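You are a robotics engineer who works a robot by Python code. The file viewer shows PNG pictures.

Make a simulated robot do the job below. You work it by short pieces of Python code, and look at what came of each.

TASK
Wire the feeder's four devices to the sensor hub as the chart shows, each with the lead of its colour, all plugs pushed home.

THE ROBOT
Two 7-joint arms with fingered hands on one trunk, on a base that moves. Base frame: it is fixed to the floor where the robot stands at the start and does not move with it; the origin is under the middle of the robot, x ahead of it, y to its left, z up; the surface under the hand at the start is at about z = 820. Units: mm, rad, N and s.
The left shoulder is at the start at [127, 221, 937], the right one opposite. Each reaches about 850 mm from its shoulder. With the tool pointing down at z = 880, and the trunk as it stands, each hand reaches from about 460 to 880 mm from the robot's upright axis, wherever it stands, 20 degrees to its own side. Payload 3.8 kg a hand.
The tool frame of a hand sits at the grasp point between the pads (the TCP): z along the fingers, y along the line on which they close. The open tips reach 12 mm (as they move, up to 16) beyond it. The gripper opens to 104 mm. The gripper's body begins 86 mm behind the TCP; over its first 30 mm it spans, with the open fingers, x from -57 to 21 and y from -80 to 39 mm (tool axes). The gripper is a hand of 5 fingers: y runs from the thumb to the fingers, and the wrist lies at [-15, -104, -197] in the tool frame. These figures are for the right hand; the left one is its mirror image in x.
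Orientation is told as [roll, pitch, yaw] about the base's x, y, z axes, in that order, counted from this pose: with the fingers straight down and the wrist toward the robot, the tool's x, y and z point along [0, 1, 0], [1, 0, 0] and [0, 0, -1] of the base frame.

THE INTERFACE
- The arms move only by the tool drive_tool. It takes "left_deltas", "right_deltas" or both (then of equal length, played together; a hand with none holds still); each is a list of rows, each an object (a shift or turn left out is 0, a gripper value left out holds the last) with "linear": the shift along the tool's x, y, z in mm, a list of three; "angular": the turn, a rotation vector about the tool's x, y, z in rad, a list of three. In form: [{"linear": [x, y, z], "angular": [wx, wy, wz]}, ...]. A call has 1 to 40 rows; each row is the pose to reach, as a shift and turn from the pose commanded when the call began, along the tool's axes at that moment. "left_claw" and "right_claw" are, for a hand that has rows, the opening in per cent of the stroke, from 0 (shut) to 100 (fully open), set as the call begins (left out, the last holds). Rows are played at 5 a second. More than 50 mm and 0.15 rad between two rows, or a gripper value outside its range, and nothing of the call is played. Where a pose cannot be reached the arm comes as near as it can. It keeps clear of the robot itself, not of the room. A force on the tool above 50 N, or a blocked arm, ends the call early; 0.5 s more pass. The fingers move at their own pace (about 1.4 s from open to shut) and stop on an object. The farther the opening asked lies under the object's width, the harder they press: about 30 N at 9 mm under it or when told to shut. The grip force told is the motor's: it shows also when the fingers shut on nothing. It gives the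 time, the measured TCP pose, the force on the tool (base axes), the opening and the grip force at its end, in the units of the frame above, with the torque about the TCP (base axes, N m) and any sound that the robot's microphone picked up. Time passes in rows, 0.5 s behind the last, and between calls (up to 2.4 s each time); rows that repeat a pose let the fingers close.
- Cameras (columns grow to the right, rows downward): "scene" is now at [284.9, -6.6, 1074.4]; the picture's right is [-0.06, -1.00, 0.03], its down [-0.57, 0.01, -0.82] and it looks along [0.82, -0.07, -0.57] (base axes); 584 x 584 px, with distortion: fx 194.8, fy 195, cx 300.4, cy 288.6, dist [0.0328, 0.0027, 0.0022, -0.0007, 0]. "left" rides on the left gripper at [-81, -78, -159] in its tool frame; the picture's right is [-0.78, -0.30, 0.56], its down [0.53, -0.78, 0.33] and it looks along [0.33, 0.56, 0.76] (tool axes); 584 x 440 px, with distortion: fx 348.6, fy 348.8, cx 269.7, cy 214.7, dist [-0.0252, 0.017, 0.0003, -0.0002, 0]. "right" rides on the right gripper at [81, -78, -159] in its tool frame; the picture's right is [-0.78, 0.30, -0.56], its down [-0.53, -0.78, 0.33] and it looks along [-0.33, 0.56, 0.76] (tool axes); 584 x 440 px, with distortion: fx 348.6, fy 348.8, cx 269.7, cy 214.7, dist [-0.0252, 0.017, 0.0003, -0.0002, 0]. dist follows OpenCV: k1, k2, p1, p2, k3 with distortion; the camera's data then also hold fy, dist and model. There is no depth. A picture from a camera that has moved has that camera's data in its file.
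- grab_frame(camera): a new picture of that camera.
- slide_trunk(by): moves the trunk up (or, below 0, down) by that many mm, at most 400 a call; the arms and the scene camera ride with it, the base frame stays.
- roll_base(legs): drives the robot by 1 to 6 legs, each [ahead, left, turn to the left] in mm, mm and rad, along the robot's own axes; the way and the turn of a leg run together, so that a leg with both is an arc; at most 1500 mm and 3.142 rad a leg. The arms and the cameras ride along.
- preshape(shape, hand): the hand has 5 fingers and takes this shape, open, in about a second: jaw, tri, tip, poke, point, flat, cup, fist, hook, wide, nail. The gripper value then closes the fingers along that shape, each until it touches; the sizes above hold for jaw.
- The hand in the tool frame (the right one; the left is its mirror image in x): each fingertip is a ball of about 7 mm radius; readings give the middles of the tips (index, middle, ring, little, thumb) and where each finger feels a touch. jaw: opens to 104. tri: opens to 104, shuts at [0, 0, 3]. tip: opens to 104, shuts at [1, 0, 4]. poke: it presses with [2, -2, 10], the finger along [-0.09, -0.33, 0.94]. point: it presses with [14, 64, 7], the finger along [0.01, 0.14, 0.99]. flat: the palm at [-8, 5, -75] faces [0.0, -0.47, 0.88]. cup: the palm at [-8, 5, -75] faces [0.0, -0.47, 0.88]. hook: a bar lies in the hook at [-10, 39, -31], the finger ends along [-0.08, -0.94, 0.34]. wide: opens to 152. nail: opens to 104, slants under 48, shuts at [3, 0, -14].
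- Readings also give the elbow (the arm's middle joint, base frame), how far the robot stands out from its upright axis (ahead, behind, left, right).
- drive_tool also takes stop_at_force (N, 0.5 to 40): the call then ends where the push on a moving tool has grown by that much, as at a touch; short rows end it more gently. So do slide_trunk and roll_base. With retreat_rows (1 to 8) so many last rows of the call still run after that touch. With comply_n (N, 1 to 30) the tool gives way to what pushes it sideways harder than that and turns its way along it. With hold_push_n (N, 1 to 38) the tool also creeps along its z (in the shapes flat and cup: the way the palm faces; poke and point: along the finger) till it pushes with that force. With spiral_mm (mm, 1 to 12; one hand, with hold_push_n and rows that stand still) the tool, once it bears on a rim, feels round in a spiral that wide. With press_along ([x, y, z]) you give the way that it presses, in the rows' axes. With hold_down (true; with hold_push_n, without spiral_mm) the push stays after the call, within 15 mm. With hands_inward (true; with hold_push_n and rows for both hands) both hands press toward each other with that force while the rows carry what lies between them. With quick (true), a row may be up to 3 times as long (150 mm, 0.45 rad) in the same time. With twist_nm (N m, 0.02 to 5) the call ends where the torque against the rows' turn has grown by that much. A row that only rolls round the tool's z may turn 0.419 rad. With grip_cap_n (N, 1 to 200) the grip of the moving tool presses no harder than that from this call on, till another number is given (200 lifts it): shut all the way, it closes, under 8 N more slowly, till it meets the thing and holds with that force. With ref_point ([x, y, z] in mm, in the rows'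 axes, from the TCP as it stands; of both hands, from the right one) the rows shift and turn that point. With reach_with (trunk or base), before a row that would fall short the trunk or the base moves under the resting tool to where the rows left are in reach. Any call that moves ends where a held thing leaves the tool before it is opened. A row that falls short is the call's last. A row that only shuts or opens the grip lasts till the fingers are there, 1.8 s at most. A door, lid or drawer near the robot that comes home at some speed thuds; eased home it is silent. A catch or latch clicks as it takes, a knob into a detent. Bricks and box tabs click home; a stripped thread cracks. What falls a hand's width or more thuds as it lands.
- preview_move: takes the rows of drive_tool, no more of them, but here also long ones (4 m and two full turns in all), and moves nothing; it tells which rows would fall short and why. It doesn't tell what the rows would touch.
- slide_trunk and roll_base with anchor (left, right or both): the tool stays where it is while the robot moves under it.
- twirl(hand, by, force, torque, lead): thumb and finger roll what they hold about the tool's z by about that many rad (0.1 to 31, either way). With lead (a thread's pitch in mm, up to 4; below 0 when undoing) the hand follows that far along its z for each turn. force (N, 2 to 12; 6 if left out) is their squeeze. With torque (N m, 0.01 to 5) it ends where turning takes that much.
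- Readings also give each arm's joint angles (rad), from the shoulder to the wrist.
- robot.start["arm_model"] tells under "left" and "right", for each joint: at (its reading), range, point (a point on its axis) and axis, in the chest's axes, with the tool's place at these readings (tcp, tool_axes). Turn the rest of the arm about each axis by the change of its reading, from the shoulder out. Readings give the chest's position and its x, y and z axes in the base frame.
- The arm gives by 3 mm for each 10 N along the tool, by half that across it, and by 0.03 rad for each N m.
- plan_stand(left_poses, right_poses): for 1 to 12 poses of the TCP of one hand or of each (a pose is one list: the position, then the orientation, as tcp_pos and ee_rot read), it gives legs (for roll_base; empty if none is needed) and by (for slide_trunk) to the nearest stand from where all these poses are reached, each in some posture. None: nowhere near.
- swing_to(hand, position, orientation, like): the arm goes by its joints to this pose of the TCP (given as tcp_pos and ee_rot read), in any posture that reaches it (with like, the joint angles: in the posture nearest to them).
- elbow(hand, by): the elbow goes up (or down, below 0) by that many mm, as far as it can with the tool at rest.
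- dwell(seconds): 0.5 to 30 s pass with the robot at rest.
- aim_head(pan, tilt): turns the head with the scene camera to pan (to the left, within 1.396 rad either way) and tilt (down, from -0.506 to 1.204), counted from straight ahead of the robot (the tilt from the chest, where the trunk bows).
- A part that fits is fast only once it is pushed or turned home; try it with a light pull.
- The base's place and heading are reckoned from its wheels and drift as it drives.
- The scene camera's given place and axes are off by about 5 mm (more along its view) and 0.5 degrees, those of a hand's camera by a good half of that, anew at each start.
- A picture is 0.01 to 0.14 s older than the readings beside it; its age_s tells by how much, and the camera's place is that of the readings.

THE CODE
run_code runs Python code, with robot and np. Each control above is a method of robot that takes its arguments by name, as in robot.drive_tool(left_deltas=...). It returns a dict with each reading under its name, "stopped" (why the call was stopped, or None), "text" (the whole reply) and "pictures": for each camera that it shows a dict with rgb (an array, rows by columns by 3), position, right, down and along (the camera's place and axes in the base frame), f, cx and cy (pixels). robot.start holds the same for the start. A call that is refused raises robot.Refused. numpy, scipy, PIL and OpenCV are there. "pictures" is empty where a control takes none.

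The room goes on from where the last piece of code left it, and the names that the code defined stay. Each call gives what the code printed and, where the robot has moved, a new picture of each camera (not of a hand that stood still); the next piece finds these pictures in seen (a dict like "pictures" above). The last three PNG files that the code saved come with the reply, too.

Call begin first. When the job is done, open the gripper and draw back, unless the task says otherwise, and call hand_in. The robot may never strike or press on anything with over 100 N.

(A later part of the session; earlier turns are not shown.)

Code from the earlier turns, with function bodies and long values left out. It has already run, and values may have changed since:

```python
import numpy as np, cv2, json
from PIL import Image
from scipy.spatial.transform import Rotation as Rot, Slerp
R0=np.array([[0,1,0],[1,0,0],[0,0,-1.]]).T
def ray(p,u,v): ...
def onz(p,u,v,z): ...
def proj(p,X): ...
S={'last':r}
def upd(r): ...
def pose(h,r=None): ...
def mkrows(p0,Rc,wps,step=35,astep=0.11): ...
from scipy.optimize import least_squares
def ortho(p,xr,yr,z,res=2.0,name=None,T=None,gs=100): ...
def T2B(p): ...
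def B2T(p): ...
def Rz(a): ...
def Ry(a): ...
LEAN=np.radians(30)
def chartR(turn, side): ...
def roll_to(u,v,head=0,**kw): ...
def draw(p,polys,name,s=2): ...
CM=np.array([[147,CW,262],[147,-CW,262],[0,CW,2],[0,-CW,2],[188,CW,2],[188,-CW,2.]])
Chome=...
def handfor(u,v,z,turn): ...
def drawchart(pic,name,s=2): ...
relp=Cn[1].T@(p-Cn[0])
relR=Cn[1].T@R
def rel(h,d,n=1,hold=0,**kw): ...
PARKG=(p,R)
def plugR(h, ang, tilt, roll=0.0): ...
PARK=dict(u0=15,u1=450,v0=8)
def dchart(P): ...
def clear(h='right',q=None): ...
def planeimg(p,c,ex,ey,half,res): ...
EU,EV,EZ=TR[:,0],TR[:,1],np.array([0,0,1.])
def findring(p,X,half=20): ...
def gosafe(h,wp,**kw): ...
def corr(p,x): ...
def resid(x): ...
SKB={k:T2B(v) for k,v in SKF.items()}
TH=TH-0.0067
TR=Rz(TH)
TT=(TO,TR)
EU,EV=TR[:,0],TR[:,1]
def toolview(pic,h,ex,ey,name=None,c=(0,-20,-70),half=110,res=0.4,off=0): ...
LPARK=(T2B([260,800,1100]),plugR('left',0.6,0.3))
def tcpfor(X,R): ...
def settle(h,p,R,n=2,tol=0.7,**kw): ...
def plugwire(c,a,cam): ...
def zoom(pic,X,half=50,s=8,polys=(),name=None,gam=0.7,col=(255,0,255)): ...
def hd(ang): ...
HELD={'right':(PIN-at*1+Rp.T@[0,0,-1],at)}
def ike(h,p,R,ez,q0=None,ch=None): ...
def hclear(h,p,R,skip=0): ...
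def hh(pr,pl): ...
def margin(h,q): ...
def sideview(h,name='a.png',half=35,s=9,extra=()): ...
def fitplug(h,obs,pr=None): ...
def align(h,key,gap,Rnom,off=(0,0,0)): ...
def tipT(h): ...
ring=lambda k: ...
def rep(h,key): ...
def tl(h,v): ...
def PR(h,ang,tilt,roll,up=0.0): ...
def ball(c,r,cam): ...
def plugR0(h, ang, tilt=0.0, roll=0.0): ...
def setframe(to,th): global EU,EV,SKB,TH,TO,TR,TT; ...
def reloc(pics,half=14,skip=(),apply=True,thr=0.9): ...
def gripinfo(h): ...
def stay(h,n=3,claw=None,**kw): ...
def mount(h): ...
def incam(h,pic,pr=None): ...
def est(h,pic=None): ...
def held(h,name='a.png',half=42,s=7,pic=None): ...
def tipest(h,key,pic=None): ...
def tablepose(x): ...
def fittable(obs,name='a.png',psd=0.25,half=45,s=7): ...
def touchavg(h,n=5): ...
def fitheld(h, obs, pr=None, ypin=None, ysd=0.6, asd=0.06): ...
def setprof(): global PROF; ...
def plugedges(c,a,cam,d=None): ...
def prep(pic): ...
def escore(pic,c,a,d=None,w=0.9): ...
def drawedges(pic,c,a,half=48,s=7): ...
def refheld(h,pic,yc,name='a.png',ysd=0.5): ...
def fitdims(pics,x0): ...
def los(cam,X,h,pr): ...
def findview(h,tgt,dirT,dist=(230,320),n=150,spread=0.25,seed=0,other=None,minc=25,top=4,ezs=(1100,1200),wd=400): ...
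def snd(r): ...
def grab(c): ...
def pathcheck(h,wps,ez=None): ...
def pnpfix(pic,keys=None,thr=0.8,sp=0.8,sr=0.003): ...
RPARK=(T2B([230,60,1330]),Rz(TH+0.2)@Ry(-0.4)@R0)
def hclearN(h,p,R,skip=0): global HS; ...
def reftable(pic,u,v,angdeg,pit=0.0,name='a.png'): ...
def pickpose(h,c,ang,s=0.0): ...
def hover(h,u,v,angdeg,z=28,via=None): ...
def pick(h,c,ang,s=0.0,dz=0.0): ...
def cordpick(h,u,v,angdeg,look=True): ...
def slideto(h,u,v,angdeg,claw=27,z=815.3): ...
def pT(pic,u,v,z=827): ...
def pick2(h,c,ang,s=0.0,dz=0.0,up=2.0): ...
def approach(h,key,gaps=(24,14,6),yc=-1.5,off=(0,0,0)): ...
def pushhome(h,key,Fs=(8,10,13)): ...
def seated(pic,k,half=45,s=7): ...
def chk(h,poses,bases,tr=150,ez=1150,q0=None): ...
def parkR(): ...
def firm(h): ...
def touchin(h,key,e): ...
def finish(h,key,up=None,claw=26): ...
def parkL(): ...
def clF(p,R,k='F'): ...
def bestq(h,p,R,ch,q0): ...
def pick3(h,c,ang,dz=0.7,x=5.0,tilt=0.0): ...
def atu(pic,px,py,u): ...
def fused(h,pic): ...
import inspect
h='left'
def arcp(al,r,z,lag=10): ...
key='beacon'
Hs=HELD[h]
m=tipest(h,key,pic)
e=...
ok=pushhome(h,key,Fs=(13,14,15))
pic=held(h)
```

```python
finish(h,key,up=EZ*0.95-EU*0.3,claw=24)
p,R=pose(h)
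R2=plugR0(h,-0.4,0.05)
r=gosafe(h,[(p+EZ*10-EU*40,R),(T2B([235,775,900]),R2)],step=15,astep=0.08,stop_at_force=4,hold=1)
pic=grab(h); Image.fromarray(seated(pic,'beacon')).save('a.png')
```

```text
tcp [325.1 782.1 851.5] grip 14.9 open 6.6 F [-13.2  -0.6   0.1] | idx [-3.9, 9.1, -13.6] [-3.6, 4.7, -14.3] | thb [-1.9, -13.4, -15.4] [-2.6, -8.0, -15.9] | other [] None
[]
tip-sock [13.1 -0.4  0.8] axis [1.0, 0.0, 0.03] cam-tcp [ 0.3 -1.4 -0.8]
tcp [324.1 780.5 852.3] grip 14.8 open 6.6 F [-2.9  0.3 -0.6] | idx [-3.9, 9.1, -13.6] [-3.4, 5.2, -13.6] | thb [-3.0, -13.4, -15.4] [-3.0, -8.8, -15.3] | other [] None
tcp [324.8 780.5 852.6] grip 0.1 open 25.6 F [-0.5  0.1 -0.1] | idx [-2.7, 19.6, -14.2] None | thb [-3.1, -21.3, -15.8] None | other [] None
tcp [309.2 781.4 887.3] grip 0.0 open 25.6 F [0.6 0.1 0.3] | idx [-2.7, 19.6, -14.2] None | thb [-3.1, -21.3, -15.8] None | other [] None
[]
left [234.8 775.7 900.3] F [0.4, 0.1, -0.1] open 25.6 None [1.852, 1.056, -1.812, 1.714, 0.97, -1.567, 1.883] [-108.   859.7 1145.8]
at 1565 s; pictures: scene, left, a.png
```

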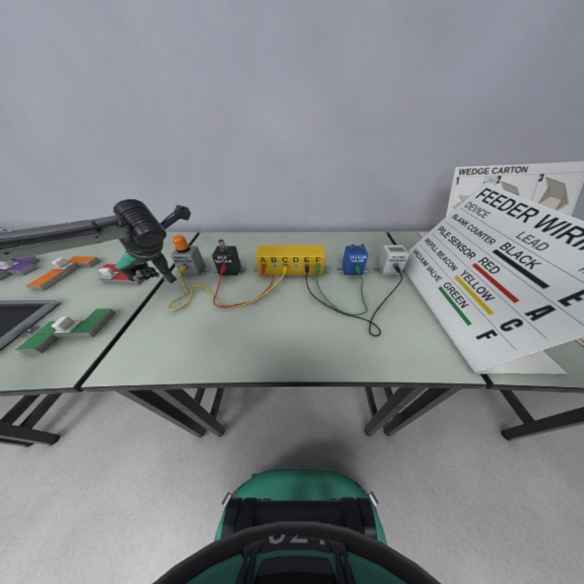

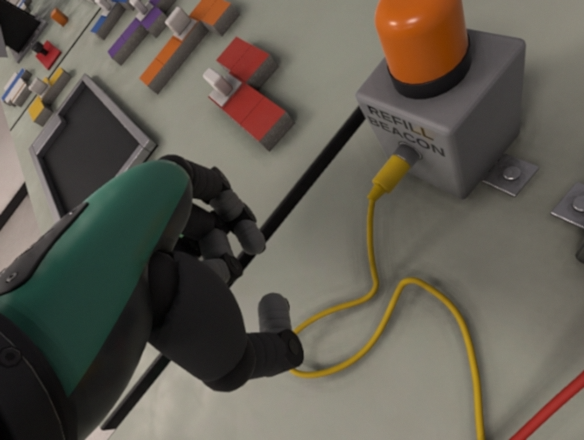

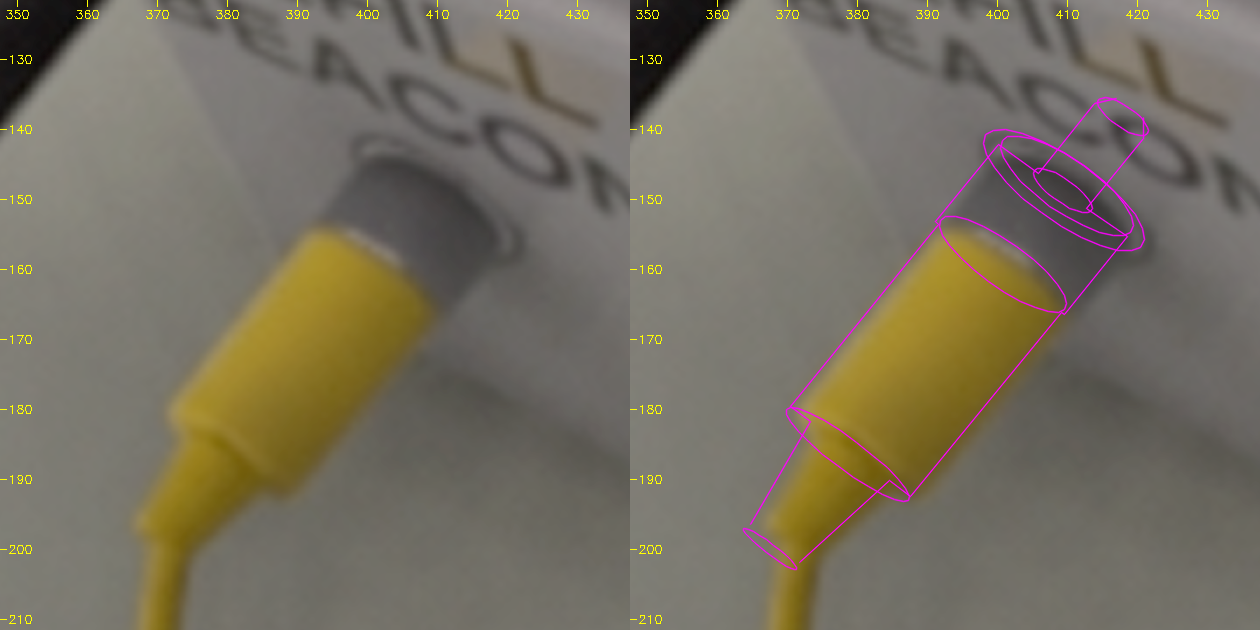

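```python
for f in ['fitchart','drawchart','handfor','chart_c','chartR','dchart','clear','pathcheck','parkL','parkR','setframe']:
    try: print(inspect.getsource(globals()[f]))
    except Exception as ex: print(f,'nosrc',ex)
print(CM if not callable(CM) else 'fn'); print(relp,relR,PARKG,RPARK,LPARK)
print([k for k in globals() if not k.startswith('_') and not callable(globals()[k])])
sc=grab('scene')
ortho(sc,(-20,420),(0,900),823,0.7,'a.png',T=TT,gs=50)
Image.fromarray(robot.start['pictures']['scene']['rgb']).resize((1168,1168),Image.BICUBIC).save('b.png')
```

```text
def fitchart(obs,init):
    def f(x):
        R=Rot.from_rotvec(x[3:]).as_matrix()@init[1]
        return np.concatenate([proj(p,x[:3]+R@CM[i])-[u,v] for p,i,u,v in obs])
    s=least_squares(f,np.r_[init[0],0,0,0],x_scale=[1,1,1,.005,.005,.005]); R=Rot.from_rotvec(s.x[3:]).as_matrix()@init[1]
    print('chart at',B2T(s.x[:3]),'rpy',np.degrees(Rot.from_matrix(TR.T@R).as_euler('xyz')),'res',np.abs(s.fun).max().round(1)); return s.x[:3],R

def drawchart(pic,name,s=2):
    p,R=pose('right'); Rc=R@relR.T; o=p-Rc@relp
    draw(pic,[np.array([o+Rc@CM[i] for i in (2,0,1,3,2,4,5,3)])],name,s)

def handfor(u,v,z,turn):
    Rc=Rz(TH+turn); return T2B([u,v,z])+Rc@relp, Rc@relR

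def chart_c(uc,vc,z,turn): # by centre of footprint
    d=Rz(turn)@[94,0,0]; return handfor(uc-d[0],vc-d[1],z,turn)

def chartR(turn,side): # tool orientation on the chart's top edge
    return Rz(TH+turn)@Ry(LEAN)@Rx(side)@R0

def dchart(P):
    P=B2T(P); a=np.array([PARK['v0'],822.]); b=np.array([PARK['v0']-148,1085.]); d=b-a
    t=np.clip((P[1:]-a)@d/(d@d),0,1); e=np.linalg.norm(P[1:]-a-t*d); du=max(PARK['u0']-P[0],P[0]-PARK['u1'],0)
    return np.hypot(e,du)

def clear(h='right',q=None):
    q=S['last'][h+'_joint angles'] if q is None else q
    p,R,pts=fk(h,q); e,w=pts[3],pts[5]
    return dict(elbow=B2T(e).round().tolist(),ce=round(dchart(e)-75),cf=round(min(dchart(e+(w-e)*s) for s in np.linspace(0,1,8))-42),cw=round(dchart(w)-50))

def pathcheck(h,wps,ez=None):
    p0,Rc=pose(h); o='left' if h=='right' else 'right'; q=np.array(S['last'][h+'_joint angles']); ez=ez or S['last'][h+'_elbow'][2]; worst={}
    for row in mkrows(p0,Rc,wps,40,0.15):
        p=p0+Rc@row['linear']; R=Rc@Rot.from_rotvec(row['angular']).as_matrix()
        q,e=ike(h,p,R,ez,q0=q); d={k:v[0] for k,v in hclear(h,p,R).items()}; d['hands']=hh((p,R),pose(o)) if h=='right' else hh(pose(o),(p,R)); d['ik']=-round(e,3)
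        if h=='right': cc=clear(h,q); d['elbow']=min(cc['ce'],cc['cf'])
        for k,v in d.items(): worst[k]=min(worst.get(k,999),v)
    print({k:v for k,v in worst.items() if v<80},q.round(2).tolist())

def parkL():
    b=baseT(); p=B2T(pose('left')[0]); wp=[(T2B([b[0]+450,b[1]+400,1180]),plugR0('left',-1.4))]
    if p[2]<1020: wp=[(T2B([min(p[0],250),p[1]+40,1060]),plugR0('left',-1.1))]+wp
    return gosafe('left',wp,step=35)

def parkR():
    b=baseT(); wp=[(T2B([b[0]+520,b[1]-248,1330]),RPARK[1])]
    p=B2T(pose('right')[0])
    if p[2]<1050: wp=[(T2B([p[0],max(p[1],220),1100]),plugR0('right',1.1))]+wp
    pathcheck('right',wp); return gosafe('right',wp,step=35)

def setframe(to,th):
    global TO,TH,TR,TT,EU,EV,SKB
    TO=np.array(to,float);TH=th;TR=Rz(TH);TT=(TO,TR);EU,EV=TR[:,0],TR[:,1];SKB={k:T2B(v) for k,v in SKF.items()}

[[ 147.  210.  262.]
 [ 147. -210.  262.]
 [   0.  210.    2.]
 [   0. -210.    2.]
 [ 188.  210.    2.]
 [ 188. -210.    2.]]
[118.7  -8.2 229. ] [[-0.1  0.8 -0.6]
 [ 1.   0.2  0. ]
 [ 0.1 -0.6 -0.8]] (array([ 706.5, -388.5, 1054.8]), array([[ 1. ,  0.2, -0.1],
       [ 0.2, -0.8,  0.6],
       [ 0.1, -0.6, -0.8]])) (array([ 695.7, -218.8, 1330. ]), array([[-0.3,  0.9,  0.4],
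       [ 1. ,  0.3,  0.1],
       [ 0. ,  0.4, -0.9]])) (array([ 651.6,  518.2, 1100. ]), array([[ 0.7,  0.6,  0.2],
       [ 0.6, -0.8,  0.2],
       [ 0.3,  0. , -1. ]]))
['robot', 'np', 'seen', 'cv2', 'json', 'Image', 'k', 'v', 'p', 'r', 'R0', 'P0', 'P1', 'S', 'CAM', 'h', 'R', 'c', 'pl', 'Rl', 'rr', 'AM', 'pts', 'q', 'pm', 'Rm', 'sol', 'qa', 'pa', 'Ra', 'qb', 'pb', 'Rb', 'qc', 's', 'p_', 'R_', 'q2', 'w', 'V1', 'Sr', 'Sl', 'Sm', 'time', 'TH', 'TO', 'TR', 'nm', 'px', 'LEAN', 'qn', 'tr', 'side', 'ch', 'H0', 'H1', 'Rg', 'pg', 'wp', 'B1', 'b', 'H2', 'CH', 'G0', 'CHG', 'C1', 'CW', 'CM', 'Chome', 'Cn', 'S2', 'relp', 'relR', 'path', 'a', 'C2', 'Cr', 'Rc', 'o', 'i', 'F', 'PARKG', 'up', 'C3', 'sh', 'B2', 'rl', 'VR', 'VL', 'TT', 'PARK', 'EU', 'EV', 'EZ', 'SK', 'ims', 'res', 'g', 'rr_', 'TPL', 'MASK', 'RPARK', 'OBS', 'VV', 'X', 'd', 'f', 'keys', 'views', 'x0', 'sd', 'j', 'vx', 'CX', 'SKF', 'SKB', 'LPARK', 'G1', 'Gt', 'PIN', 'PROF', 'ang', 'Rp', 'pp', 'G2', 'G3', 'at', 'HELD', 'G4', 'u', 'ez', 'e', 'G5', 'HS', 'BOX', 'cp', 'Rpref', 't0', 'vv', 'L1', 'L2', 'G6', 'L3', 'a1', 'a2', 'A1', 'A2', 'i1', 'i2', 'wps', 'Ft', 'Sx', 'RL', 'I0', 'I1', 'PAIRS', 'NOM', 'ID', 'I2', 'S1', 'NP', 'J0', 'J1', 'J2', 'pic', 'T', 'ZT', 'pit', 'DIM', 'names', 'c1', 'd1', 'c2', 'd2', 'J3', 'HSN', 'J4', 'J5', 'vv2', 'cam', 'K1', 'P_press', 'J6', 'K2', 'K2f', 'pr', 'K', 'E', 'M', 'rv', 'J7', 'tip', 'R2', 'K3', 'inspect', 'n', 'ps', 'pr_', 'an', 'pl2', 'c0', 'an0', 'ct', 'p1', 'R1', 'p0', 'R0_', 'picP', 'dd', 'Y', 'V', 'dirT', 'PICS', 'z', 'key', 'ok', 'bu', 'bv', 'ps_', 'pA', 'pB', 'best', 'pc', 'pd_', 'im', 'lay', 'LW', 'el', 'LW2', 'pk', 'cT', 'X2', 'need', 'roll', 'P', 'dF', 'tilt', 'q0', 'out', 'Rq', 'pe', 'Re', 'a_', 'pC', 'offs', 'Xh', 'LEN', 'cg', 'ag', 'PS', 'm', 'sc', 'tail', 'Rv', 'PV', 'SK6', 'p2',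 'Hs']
at 1565 s; pictures: a.png, b.png
```

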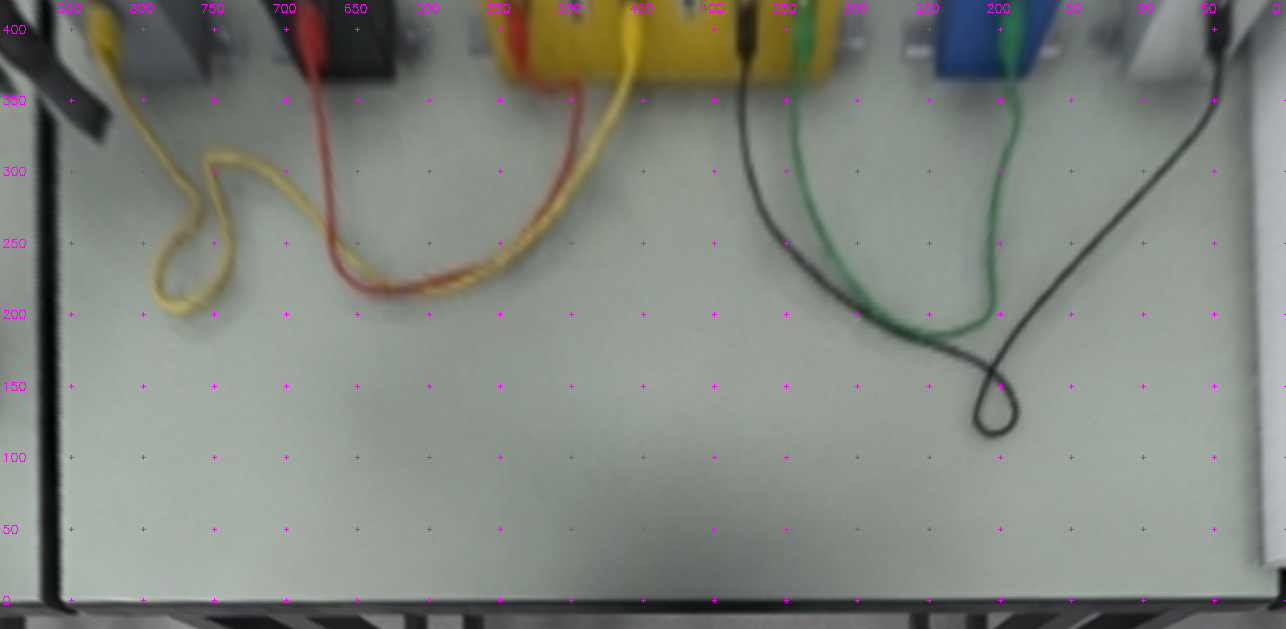

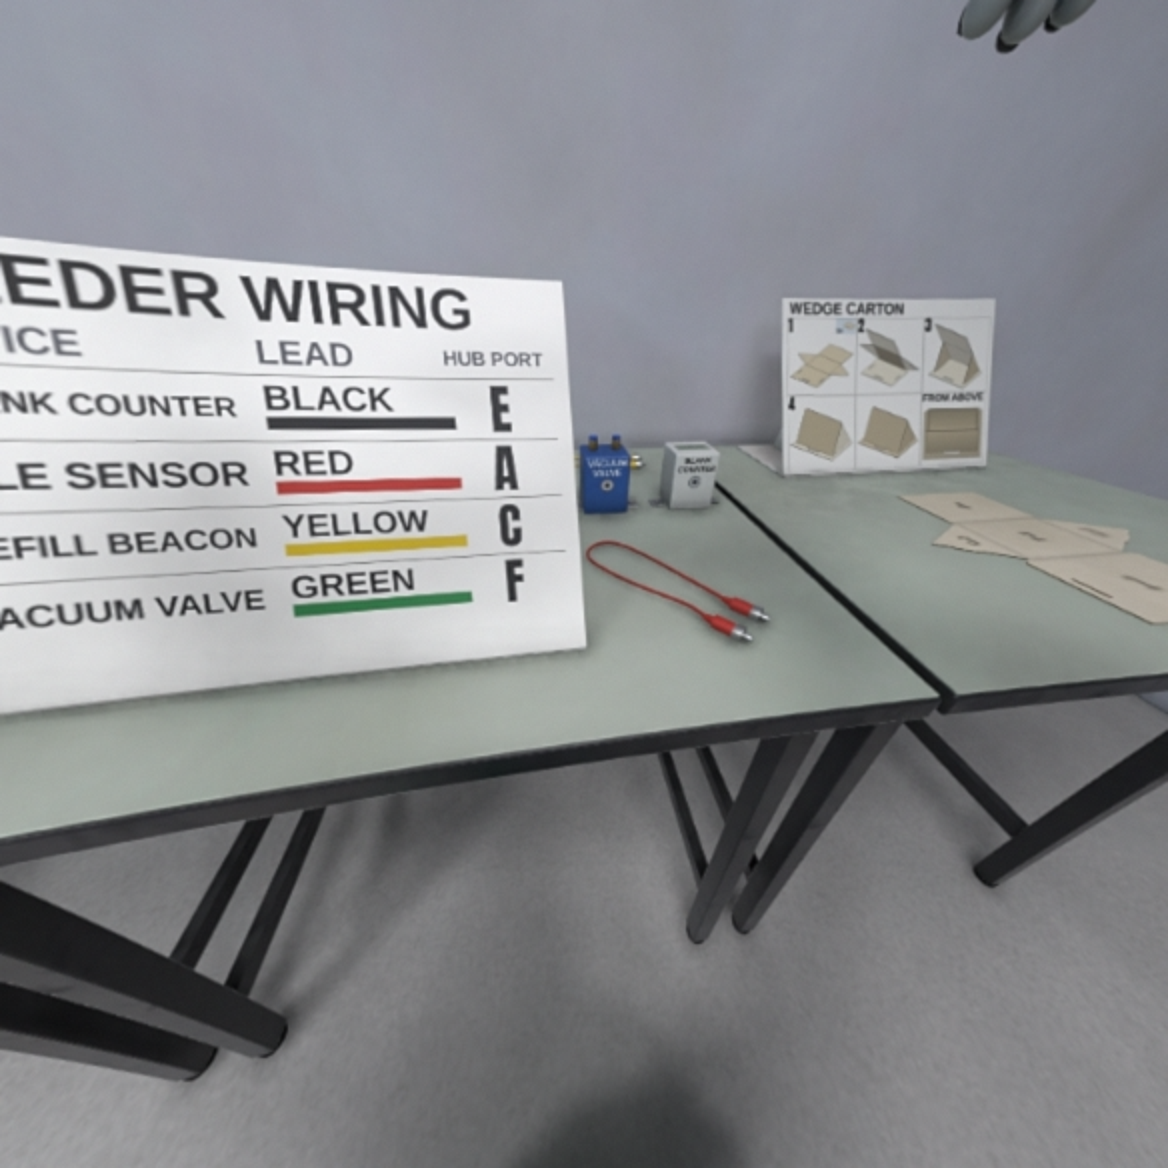

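```python
st=robot.start['pictures']['scene']
def oz(p,u,v,z): return onz(p,u/2-0.25,v/2-0.25,z)
e1=oz(st,0,840,820); e2=oz(st,938,697,820); e3=oz(st,500,762,820); g1=oz(st,716,484,820)
du=e1-e2; du/=np.linalg.norm(du); nu=np.array([du[1],-du[0],0]); 
def loc(P): d=P-e2; return np.round([d@nu,d@du,P[2]],1)
print('edge mid',loc(e3),'right edge far',loc(g1))
print('chart corner',loc(oz(st,586,647,821)),'left',loc(oz(st,0,713,821)),'top',loc(oz(st,562,281,1083)))
print('vac',loc(oz(st,607.5,485,863)),'cnt',loc(oz(st,694,482,863)),'box foot',loc(oz(st,605,513,820)),loc(oz(st,692,508,820)))
print(Chome if not isinstance(Chome,tuple) else (B2T(Chome[0]),Chome[0]))
# same landmarks now, by the scene camera
print(sc['position'],B2T(np.array(sc['position'])))
Image.fromarray(sc['rgb']).resize((1168,1168),Image.BICUBIC).save('b.png')
```

```text
edge mid [ -5.1 346.2 820. ] right edge far [468.1 -14.  820. ]
chart corner [ 92.3 274.5 821. ] left [ 93.1 681.8 821. ] top [  65.1  290.8 1083. ]
vac [374.1 203.9 863. ] cnt [372.9  71.2 863. ] box foot [371.1 206.7 820. ] [373.8  66.7 820. ]
(array([ 86. , 492. , 826.3]), array([510.1, 192.1, 826.3]))
[ 263.1   79.3 1264.1] [-169.5  400.  1264.1]
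at 1565 s; pictures: b.png
```

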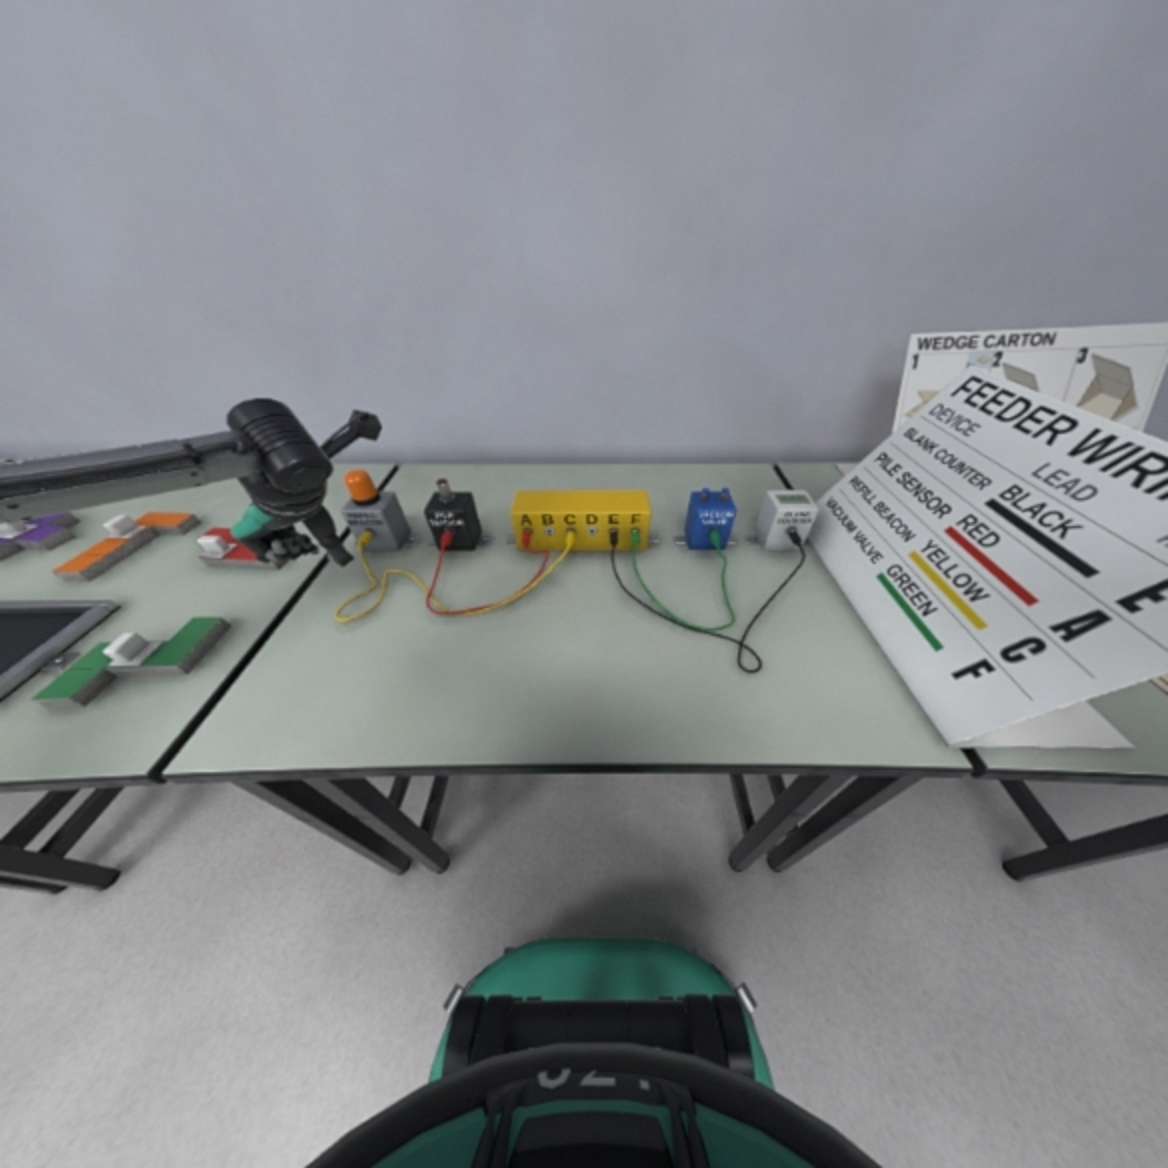

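```python
ims=[]; Rv=plugR0('left',-0.45,0.05)
def seat1(pic,k): 
    c=SKB[k]-EU*19.5; return zoom(pic,c+EU*8,32,5,plugwire(c,EU,pic['position']))
for v,ks in [(650,['pile']),(500,['A','C']),(365,['E','F'])]:
    r=gosafe('left',[(T2B([225,v,915]),Rv)],step=25,hold=2,stop_at_force=4)
    if r is None: break
    pic=fused('left',grab('left'))
    for k in ks: ims.append(np.vstack([zoom(pic,SKB[k]-EU*11.5,32,5),seat1(pic,k)]))
Image.fromarray(np.hstack(ims)).save('a.png')
```

```text
left [224.3 650.4 915.4] F [0.8, 0.2, 0.2] open 25.6 None [1.887, 0.826, -1.792, 1.799, 1.059, -1.721, 2.087] [ -57.1  816.8 1150.4]
left [225.5 499.3 915.7] F [0.8, -0.8, 1.0] open 25.6 None [1.827, 0.4, -1.728, 1.59, 1.136, -1.843, 2.274] [   6.7  711.1 1149.3]
left [224.9 366.2 912.1] F [0.4, -0.1, 0.2] open 25.6 None [1.817, -0.052, -1.74, 1.178, 1.213, -1.859, 2.314] [  18.8  577.4 1145.6]
at 1584 s; pictures: scene, left, a.png
```

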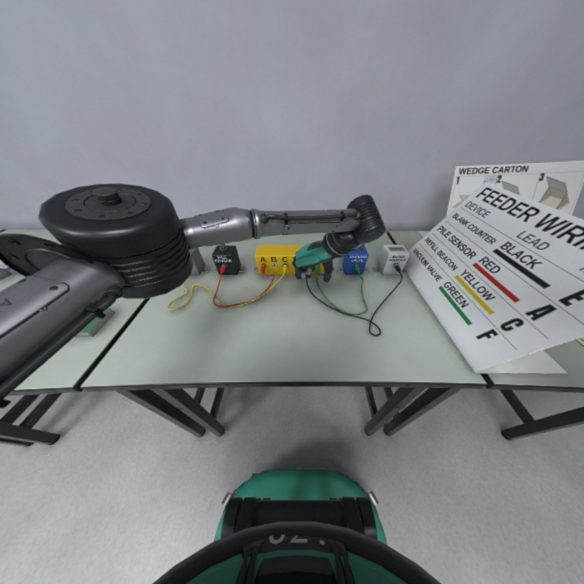

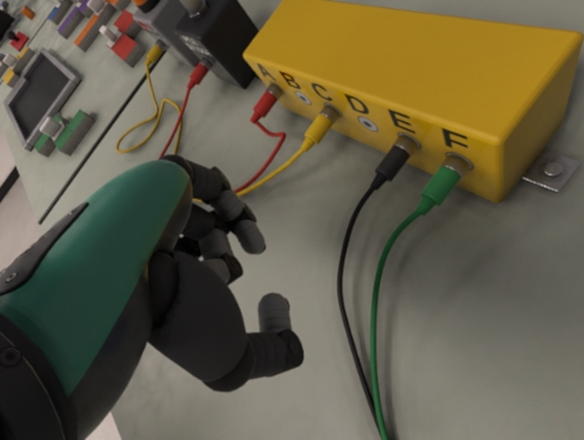

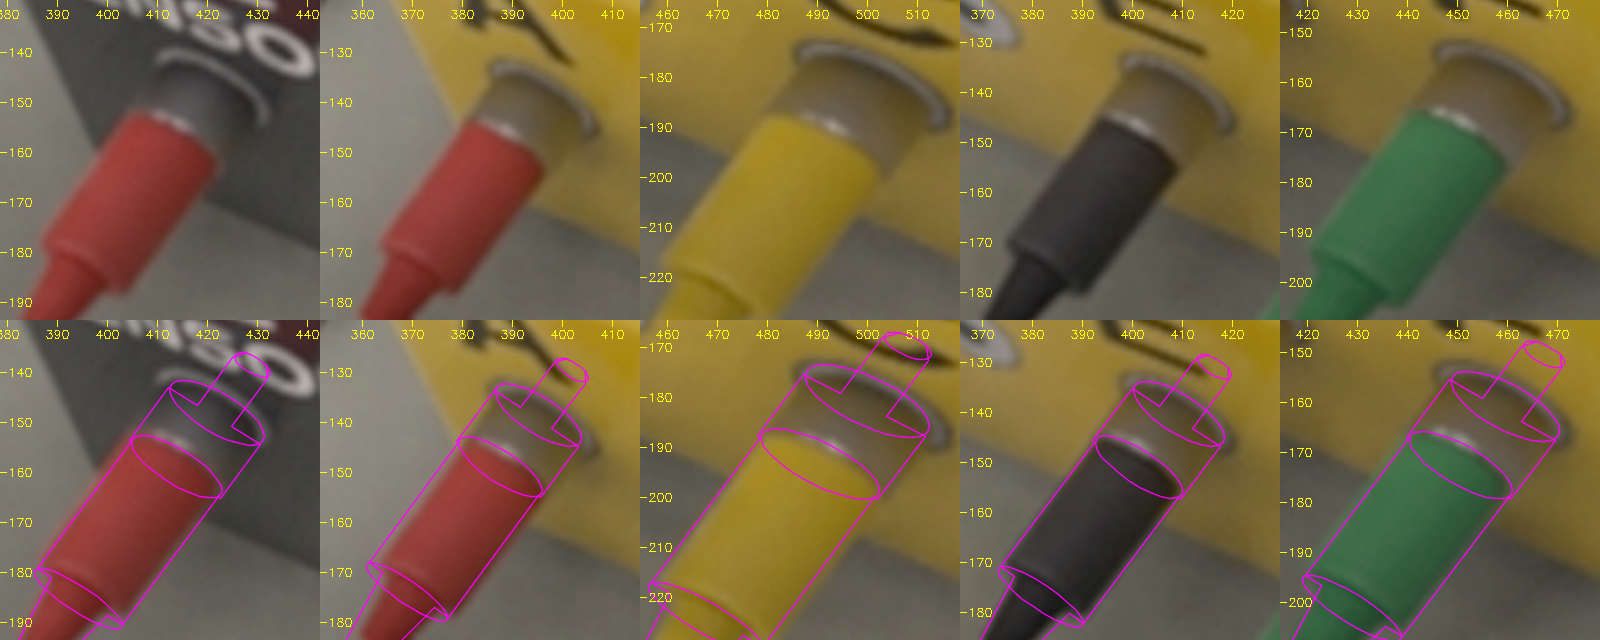

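```python
r=gosafe('left',[(T2B([200,480,1010]),plugR0('left',-0.8,0.05)),(T2B([140,780,1150]),plugR0('left',-1.4))],step=30)
r=upd(robot.slide_trunk(by=130)); print(r['chest position'],r['stopped'])
roll_to(-225,421)
print(clear('right'),B2T(pose('right')[0]),B2T(pose('left')[0]),S['last']['right_joint angles'])
r=upd(robot.preshape(shape='jaw',hand='right')); print(r['right_opening'])
print(PARK,LEAN)
np.set_printoptions(precision=3,suppress=True); print(TR.T@PARKG[1],B2T(PARKG[0]),TR.T@chartR(-np.pi/2,0),relR); np.set_printoptions(precision=1,suppress=True)
```

```text
left [ 142.   779.7 1152.4] F [0.1, 0.4, 0.8] open 25.6 None [2.227, 1.398, -1.443, 1.885, 1.456, -1.616, 0.618] [-203.3  903.4 1172.2]
[84.7, 64.4, 1264.9] None
base [-229.8  423.2   -0. ] -0.006 None [545.0, 365.0, 561.0, 521.0]
{'elbow': [-34.0, -25.0, 1333.0], 'ce': 203, 'cf': 236, 'cw': 522} [ 271.5  132.7 1470.5] [ 243.5  795.4 1281.9] [1.88, 0.939, -0.784, 1.553, 1.311, -1.606, 0.328]
95.3
{'u0': 15, 'u1': 450, 'v0': 8} 0.5235987755982988
[[ 0.983  0.181 -0.006]
 [ 0.15  -0.8    0.581]
 [ 0.101 -0.572 -0.814]] [ 233.867 -102.778 1054.8  ] [[ 1.     0.    -0.   ]
 [ 0.    -0.866  0.5  ]
 [ 0.    -0.5   -0.866]] [[-0.13   0.806 -0.577]
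 [ 0.987  0.163  0.006]
 [ 0.099 -0.569 -0.817]]
at 1593 s; pictures: scene, right, left
```

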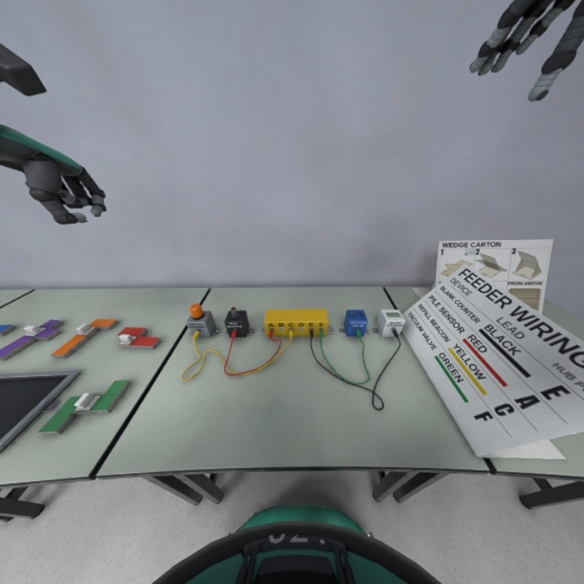

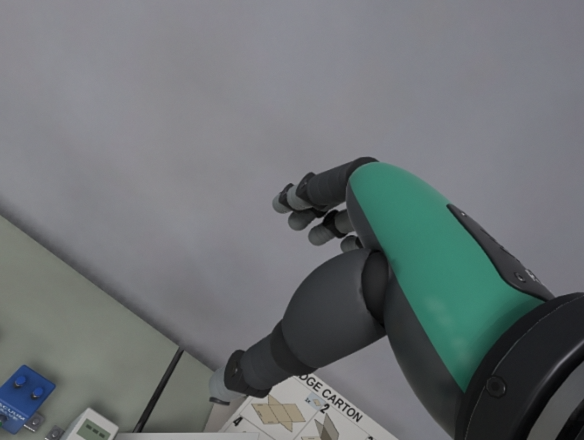

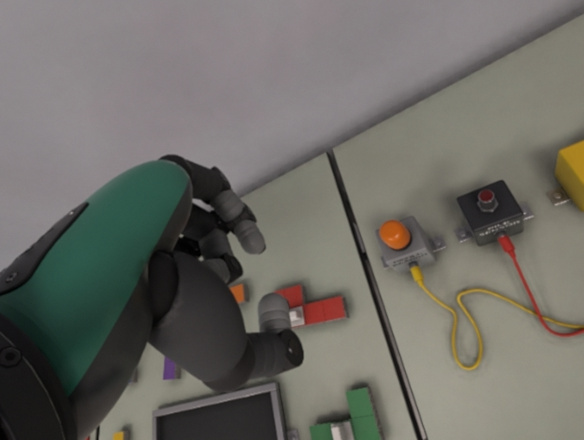

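```python
h='right'
Rc0=Rz(TH-np.pi/2); o0=T2B([232,6,821]); Rg=chartR(-np.pi/2,0); pg=o0+Rc0@np.array([131,0,234.])
pre=pg-Rg[:,2]*130
print(B2T(pg),B2T(pre))
pathcheck(h,[(pre+[0,0,100],Rg),(pre,Rg)])
p0,Rc=pose(h); print(robot.preview_move(right_deltas=mkrows(p0,Rc,[(pre+[0,0,100],Rg),(pre,Rg),(pg,Rg)],200,0.5))['text'].split('\n')[0])
ch=(np.array(S['last']['chest position']),np.array(S['last']['chest axes']).T)
q=np.array(S['last']['right_joint angles'])
for p in (pre+[0,0,100],pre,pg):
    q,e=ike(h,p,Rg,1330,q0=q); print(q.round(2).tolist(),round(e,3),clear(h,q))
```

```text
[ 232. -125. 1055.] [ 232.  -190.  1167.6]
{'ik': np.float64(-0.014)} [1.88, 0.31, 1.53, 0.77, -1.83, -1.61, 0.45]
right hand would fall short: row 4 (row 4: the arm is stretched; short by 6.0 mm and 0.035 rad; another posture of the arm reaches the last pose; with reach_with the robot looks for a place from which the rows are in reach)
[1.94, 0.72, -0.23, 0.25, -0.09, -1.96, 0.78] 0.014 {'elbow': [-8.0, 10.0, 1362.0], 'ce': 241, 'cf': 274, 'cw': 359}
[2.15, 1.1, -2.05, 0.77, 1.61, -1.7, 1.17] 0.0 {'elbow': [-72.0, -51.0, 1330.0], 'ce': 199, 'cf': 224, 'cw': 261}
[2.34, 1.18, -2.56, 1.23, 1.79, -1.38, 1.47] 0.0 {'elbow': [-102.0, -67.0, 1328.0], 'ce': 204, 'cf': 151, 'cw': 143}
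at 1593 s; pictures: scene, right
```

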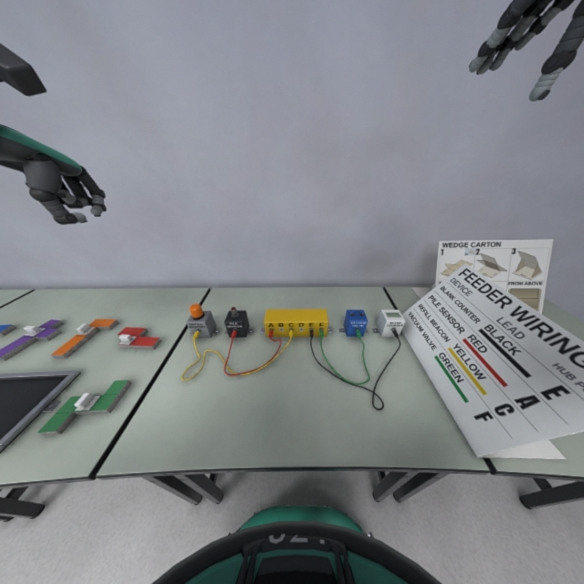

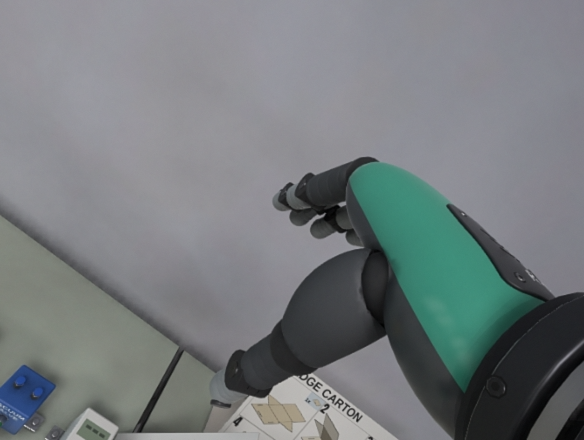

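```python
pre=pg-Rg[:,2]*95
Rmid=Rz(TH-np.pi/2+0.6)@Ry(0.15)@R0
wps=[(T2B([225,-20,1270]),Rmid),(T2B([228,-140,1185]),Rg),(pre,Rg)]
p0,Rc=pose(h); print(robot.preview_move(right_deltas=mkrows(p0,Rc,wps+[(pg,Rg)],200,0.5))['text'].split('\n')[0])
q=np.array(S['last']['right_joint angles'])
for row in mkrows(p0,Rc,wps+[(pg,Rg)],70,0.25):
    p=p0+Rc@row['linear']; R=Rc@Rot.from_rotvec(row['angular']).as_matrix()
    q,e=ike(h,p,R,1330,q0=q); print(B2T(p),q.round(2).tolist(),round(e,3),clear(h,q),hclear(h,p,R).get('chart'))
```

```text
every row is in reach
[ 262.2  107.4 1437.2] [1.91, 1.03, -0.9, 1.63, 1.29, -1.65, 0.51] 0.0 {'elbow': [-54.0, -41.0, 1330.0], 'ce': 198, 'cf': 231, 'cw': 504} (416, 1)
[ 254.7   81.9 1403.8] [1.96, 1.11, -1.05, 1.68, 1.28, -1.7, 0.68] 0.0 {'elbow': [-72.0, -52.0, 1330.0], 'ce': 200, 'cf': 233, 'cw': 485} (376, 1)
[ 247.3   56.4 1370.3] [2.02, 1.16, -1.19, 1.7, 1.27, -1.75, 0.83] 0.0 {'elbow': [-86.0, -59.0, 1330.0], 'ce': 202, 'cf': 235, 'cw': 464} (333, 0)
[ 239.9   31.  1336.9] [2.09, 1.19, -1.34, 1.7, 1.27, -1.81, 0.97] 0.0 {'elbow': [-95.0, -63.0, 1330.0], 'ce': 204, 'cf': 237, 'cw': 440} (289, 0)
[ 232.4    5.5 1303.4] [2.14, 1.22, -1.5, 1.68, 1.27, -1.86, 1.09] 0.0 {'elbow': [-102.0, -66.0, 1330.0], 'ce': 206, 'cf': 239, 'cw': 413} (244, 0)
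[ 225.  -20. 1270.] [2.19, 1.23, -1.64, 1.63, 1.29, -1.9, 1.21] 0.0 {'elbow': [-104.0, -67.0, 1330.0], 'ce': 207, 'cf': 240, 'cw': 382} (200, 0)
[ 226.   -60.  1241.7] [2.26, 1.24, -1.81, 1.48, 1.37, -1.86, 1.29] 0.0 {'elbow': [-111.0, -70.0, 1330.0], 'ce': 209, 'cf': 242, 'cw': 342} (155, 0)
[ 227.  -100.  1213.3] [2.27, 1.23, -1.93, 1.3, 1.46, -1.81, 1.35] 0.0 {'elbow': [-109.0, -69.0, 1330.0], 'ce': 209, 'cf': 238, 'cw': 305} (113, 0)
[ 228. -140. 1185.] [2.23, 1.19, -2.01, 1.05, 1.57, -1.78, 1.37] 0.0 {'elbow': [-95.0, -63.0, 1330.0], 'ce': 204, 'cf': 230, 'cw': 273} (81, 0)
[ 232.  -172.5 1137.3] [2.24, 1.15, -2.25, 0.94, 1.7, -1.61, 1.28] 0.0 {'elbow': [-88.0, -60.0, 1330.0], 'ce': 203, 'cf': 216, 'cw': 228} (51, 1)
[ 232.  -148.7 1096.1] [2.32, 1.18, -2.44, 1.11, 1.77, -1.49, 1.38] 0.0 {'elbow': [-99.0, -65.0, 1330.0], 'ce': 205, 'cf': 193, 'cw': 185} (9, 1)
[ 232. -125. 1055.] [2.34, 1.18, -2.56, 1.23, 1.79, -1.38, 1.47] 0.0 {'elbow': [-102.0, -67.0, 1328.0], 'ce': 204, 'cf': 151, 'cw': 143} (-3, 8)
at 1593 s; pictures: scene
```

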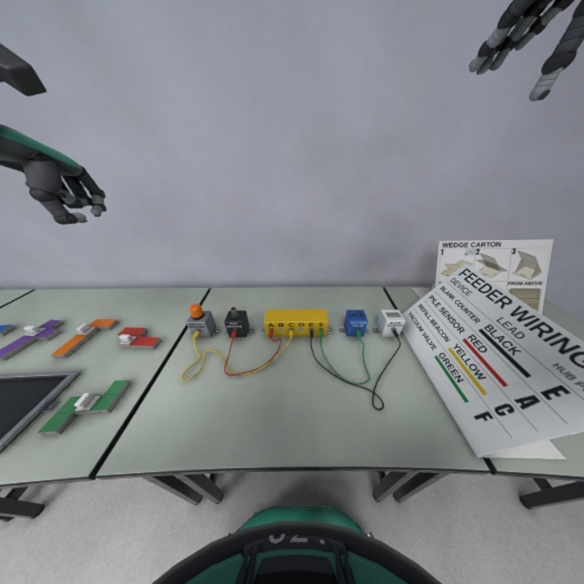

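```python
r=gosafe(h,wps,step=30,astep=0.1,claw=75,grip_cap_n=200,hold=1,stop_at_force=None) if False else gosafe(h,wps,step=30,astep=0.1,claw=75,grip_cap_n=200,hold=1)
pr=fused('right',grab('right'))
def wire(o,Rc): return [np.array([o+Rc@CM[i] for i in (2,0,1,3,2,4,5,3)])]
draw(pr,wire(o0,Rc0),'a.png',2)
r=upd(robot.aim_head(pan=-0.6,tilt=0.55)); sc=grab('scene'); draw(sc,wire(o0,Rc0),'b.png',2)
```

```text
right [ 232.6 -173.9 1138.2] F [0.6, -0.7, -0.4] open 77.6 None [1.611, 1.185, -1.201, 0.925, 1.22, -1.827, 1.241] {'elbow': [-76.0, -62.0, 1273.0], 'ce': 148, 'cf': 174, 'cw': 230}
at 1600 s; pictures: scene, right, a.png, b.png
```

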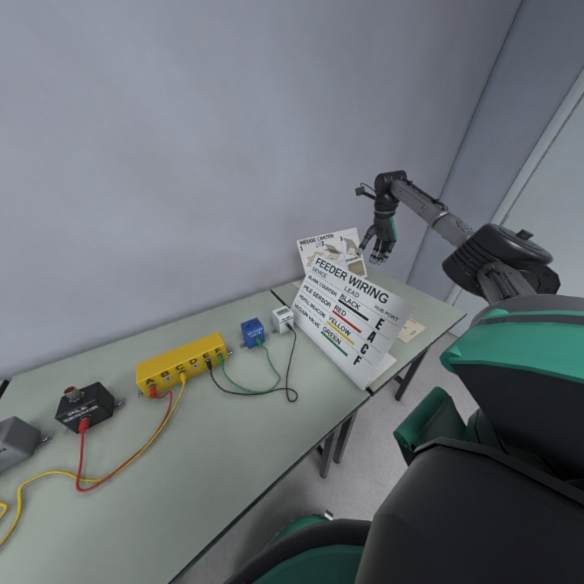

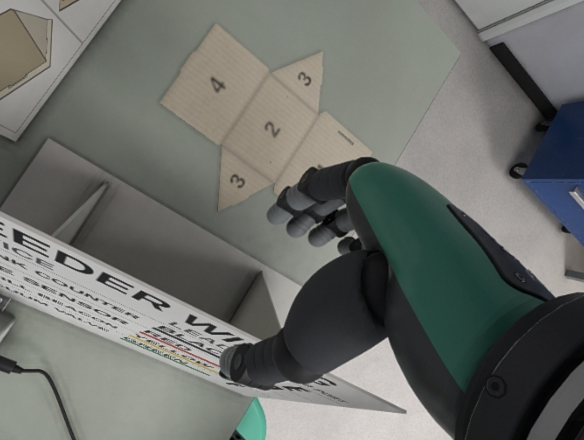

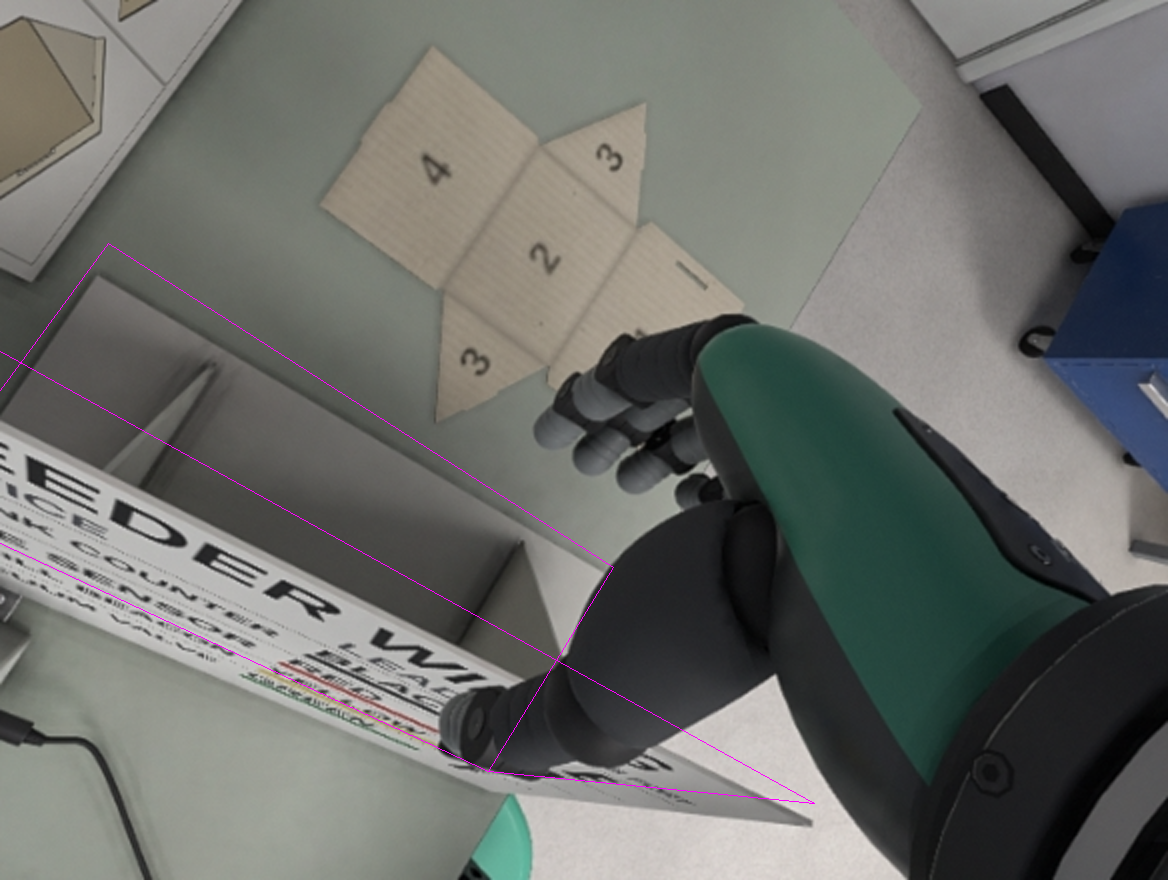

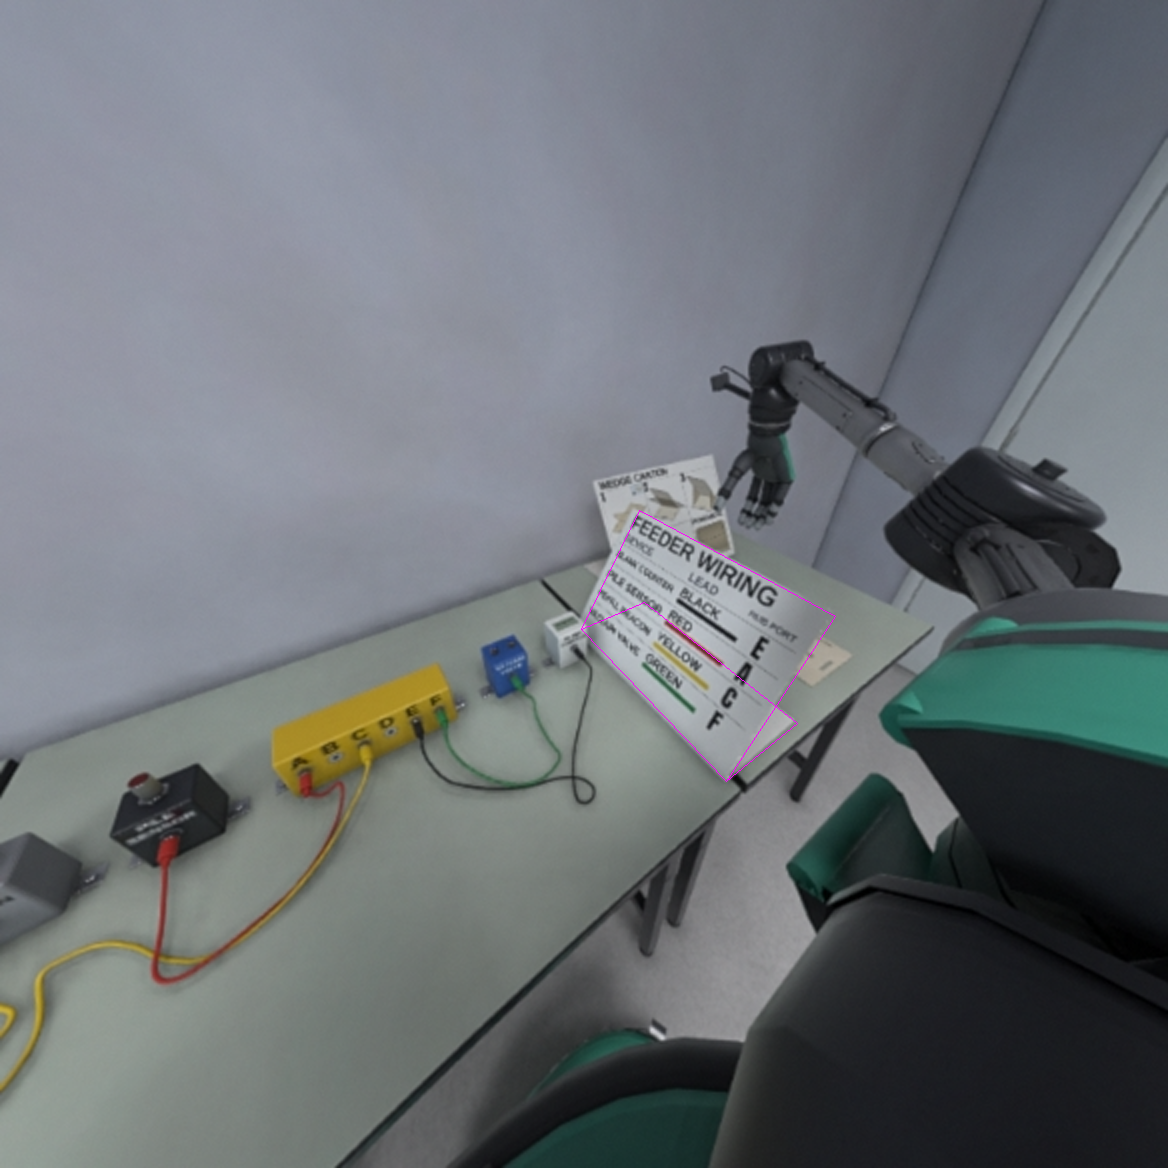

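```python
def fit2(pts,lines,x0,free=False):
    def un(x):
        R=Rz(TH+x[2]); o=T2B([x[0],x[1],821])
        if free: R=R@Rot.from_rotvec([x[4],x[5],0]).as_matrix(); o=o+[0,0,x[3]]
        return o,R
    def f(x):
        o,R=un(x); out=[]
        for p,i,u,v,w in pts: out+=list((proj(p,o+R@CM[i])-[u/2-.25,v/2-.25])*w)
        for p,i,j,u,v,w in lines:
            oo,d=ray(p,u/2-.25,v/2-.25); A=o+R@CM[i]; B=o+R@CM[j]; n=np.cross(A-oo,B-oo); n/=np.linalg.norm(n); out.append(n@d/np.linalg.norm(d)*p['f']*w)
        return np.array(out)
    s=least_squares(f,x0,x_scale=[1,1,.005,1,.005,.005][:len(x0)]); print(s.x[:2],np.degrees(s.x[2]).round(1),(s.x[3:]*[1,57.3,57.3]).round(1) if free else '',s.fun.round(1)); return un(s.x)
o1,Rc1=fit2([(pr,1,812,823,1),(pr,4,98,276,1)],[(pr,0,1,0,424,1),(pr,0,1,460,645,1),(pr,2,3,0,578,1),(pr,2,3,400,757,1),(pr,4,5,520,520,1)],[232,15,-np.pi/2])
draw(pr,wire(o1,Rc1),'a.png',2)
```

```text
[221.6  19.7] -88.5  [ 0.8  0.1 -0.3 -0.8  0.5 -2.2  0.3  4.  -1.6]
at 1600 s; pictures: a.png
```

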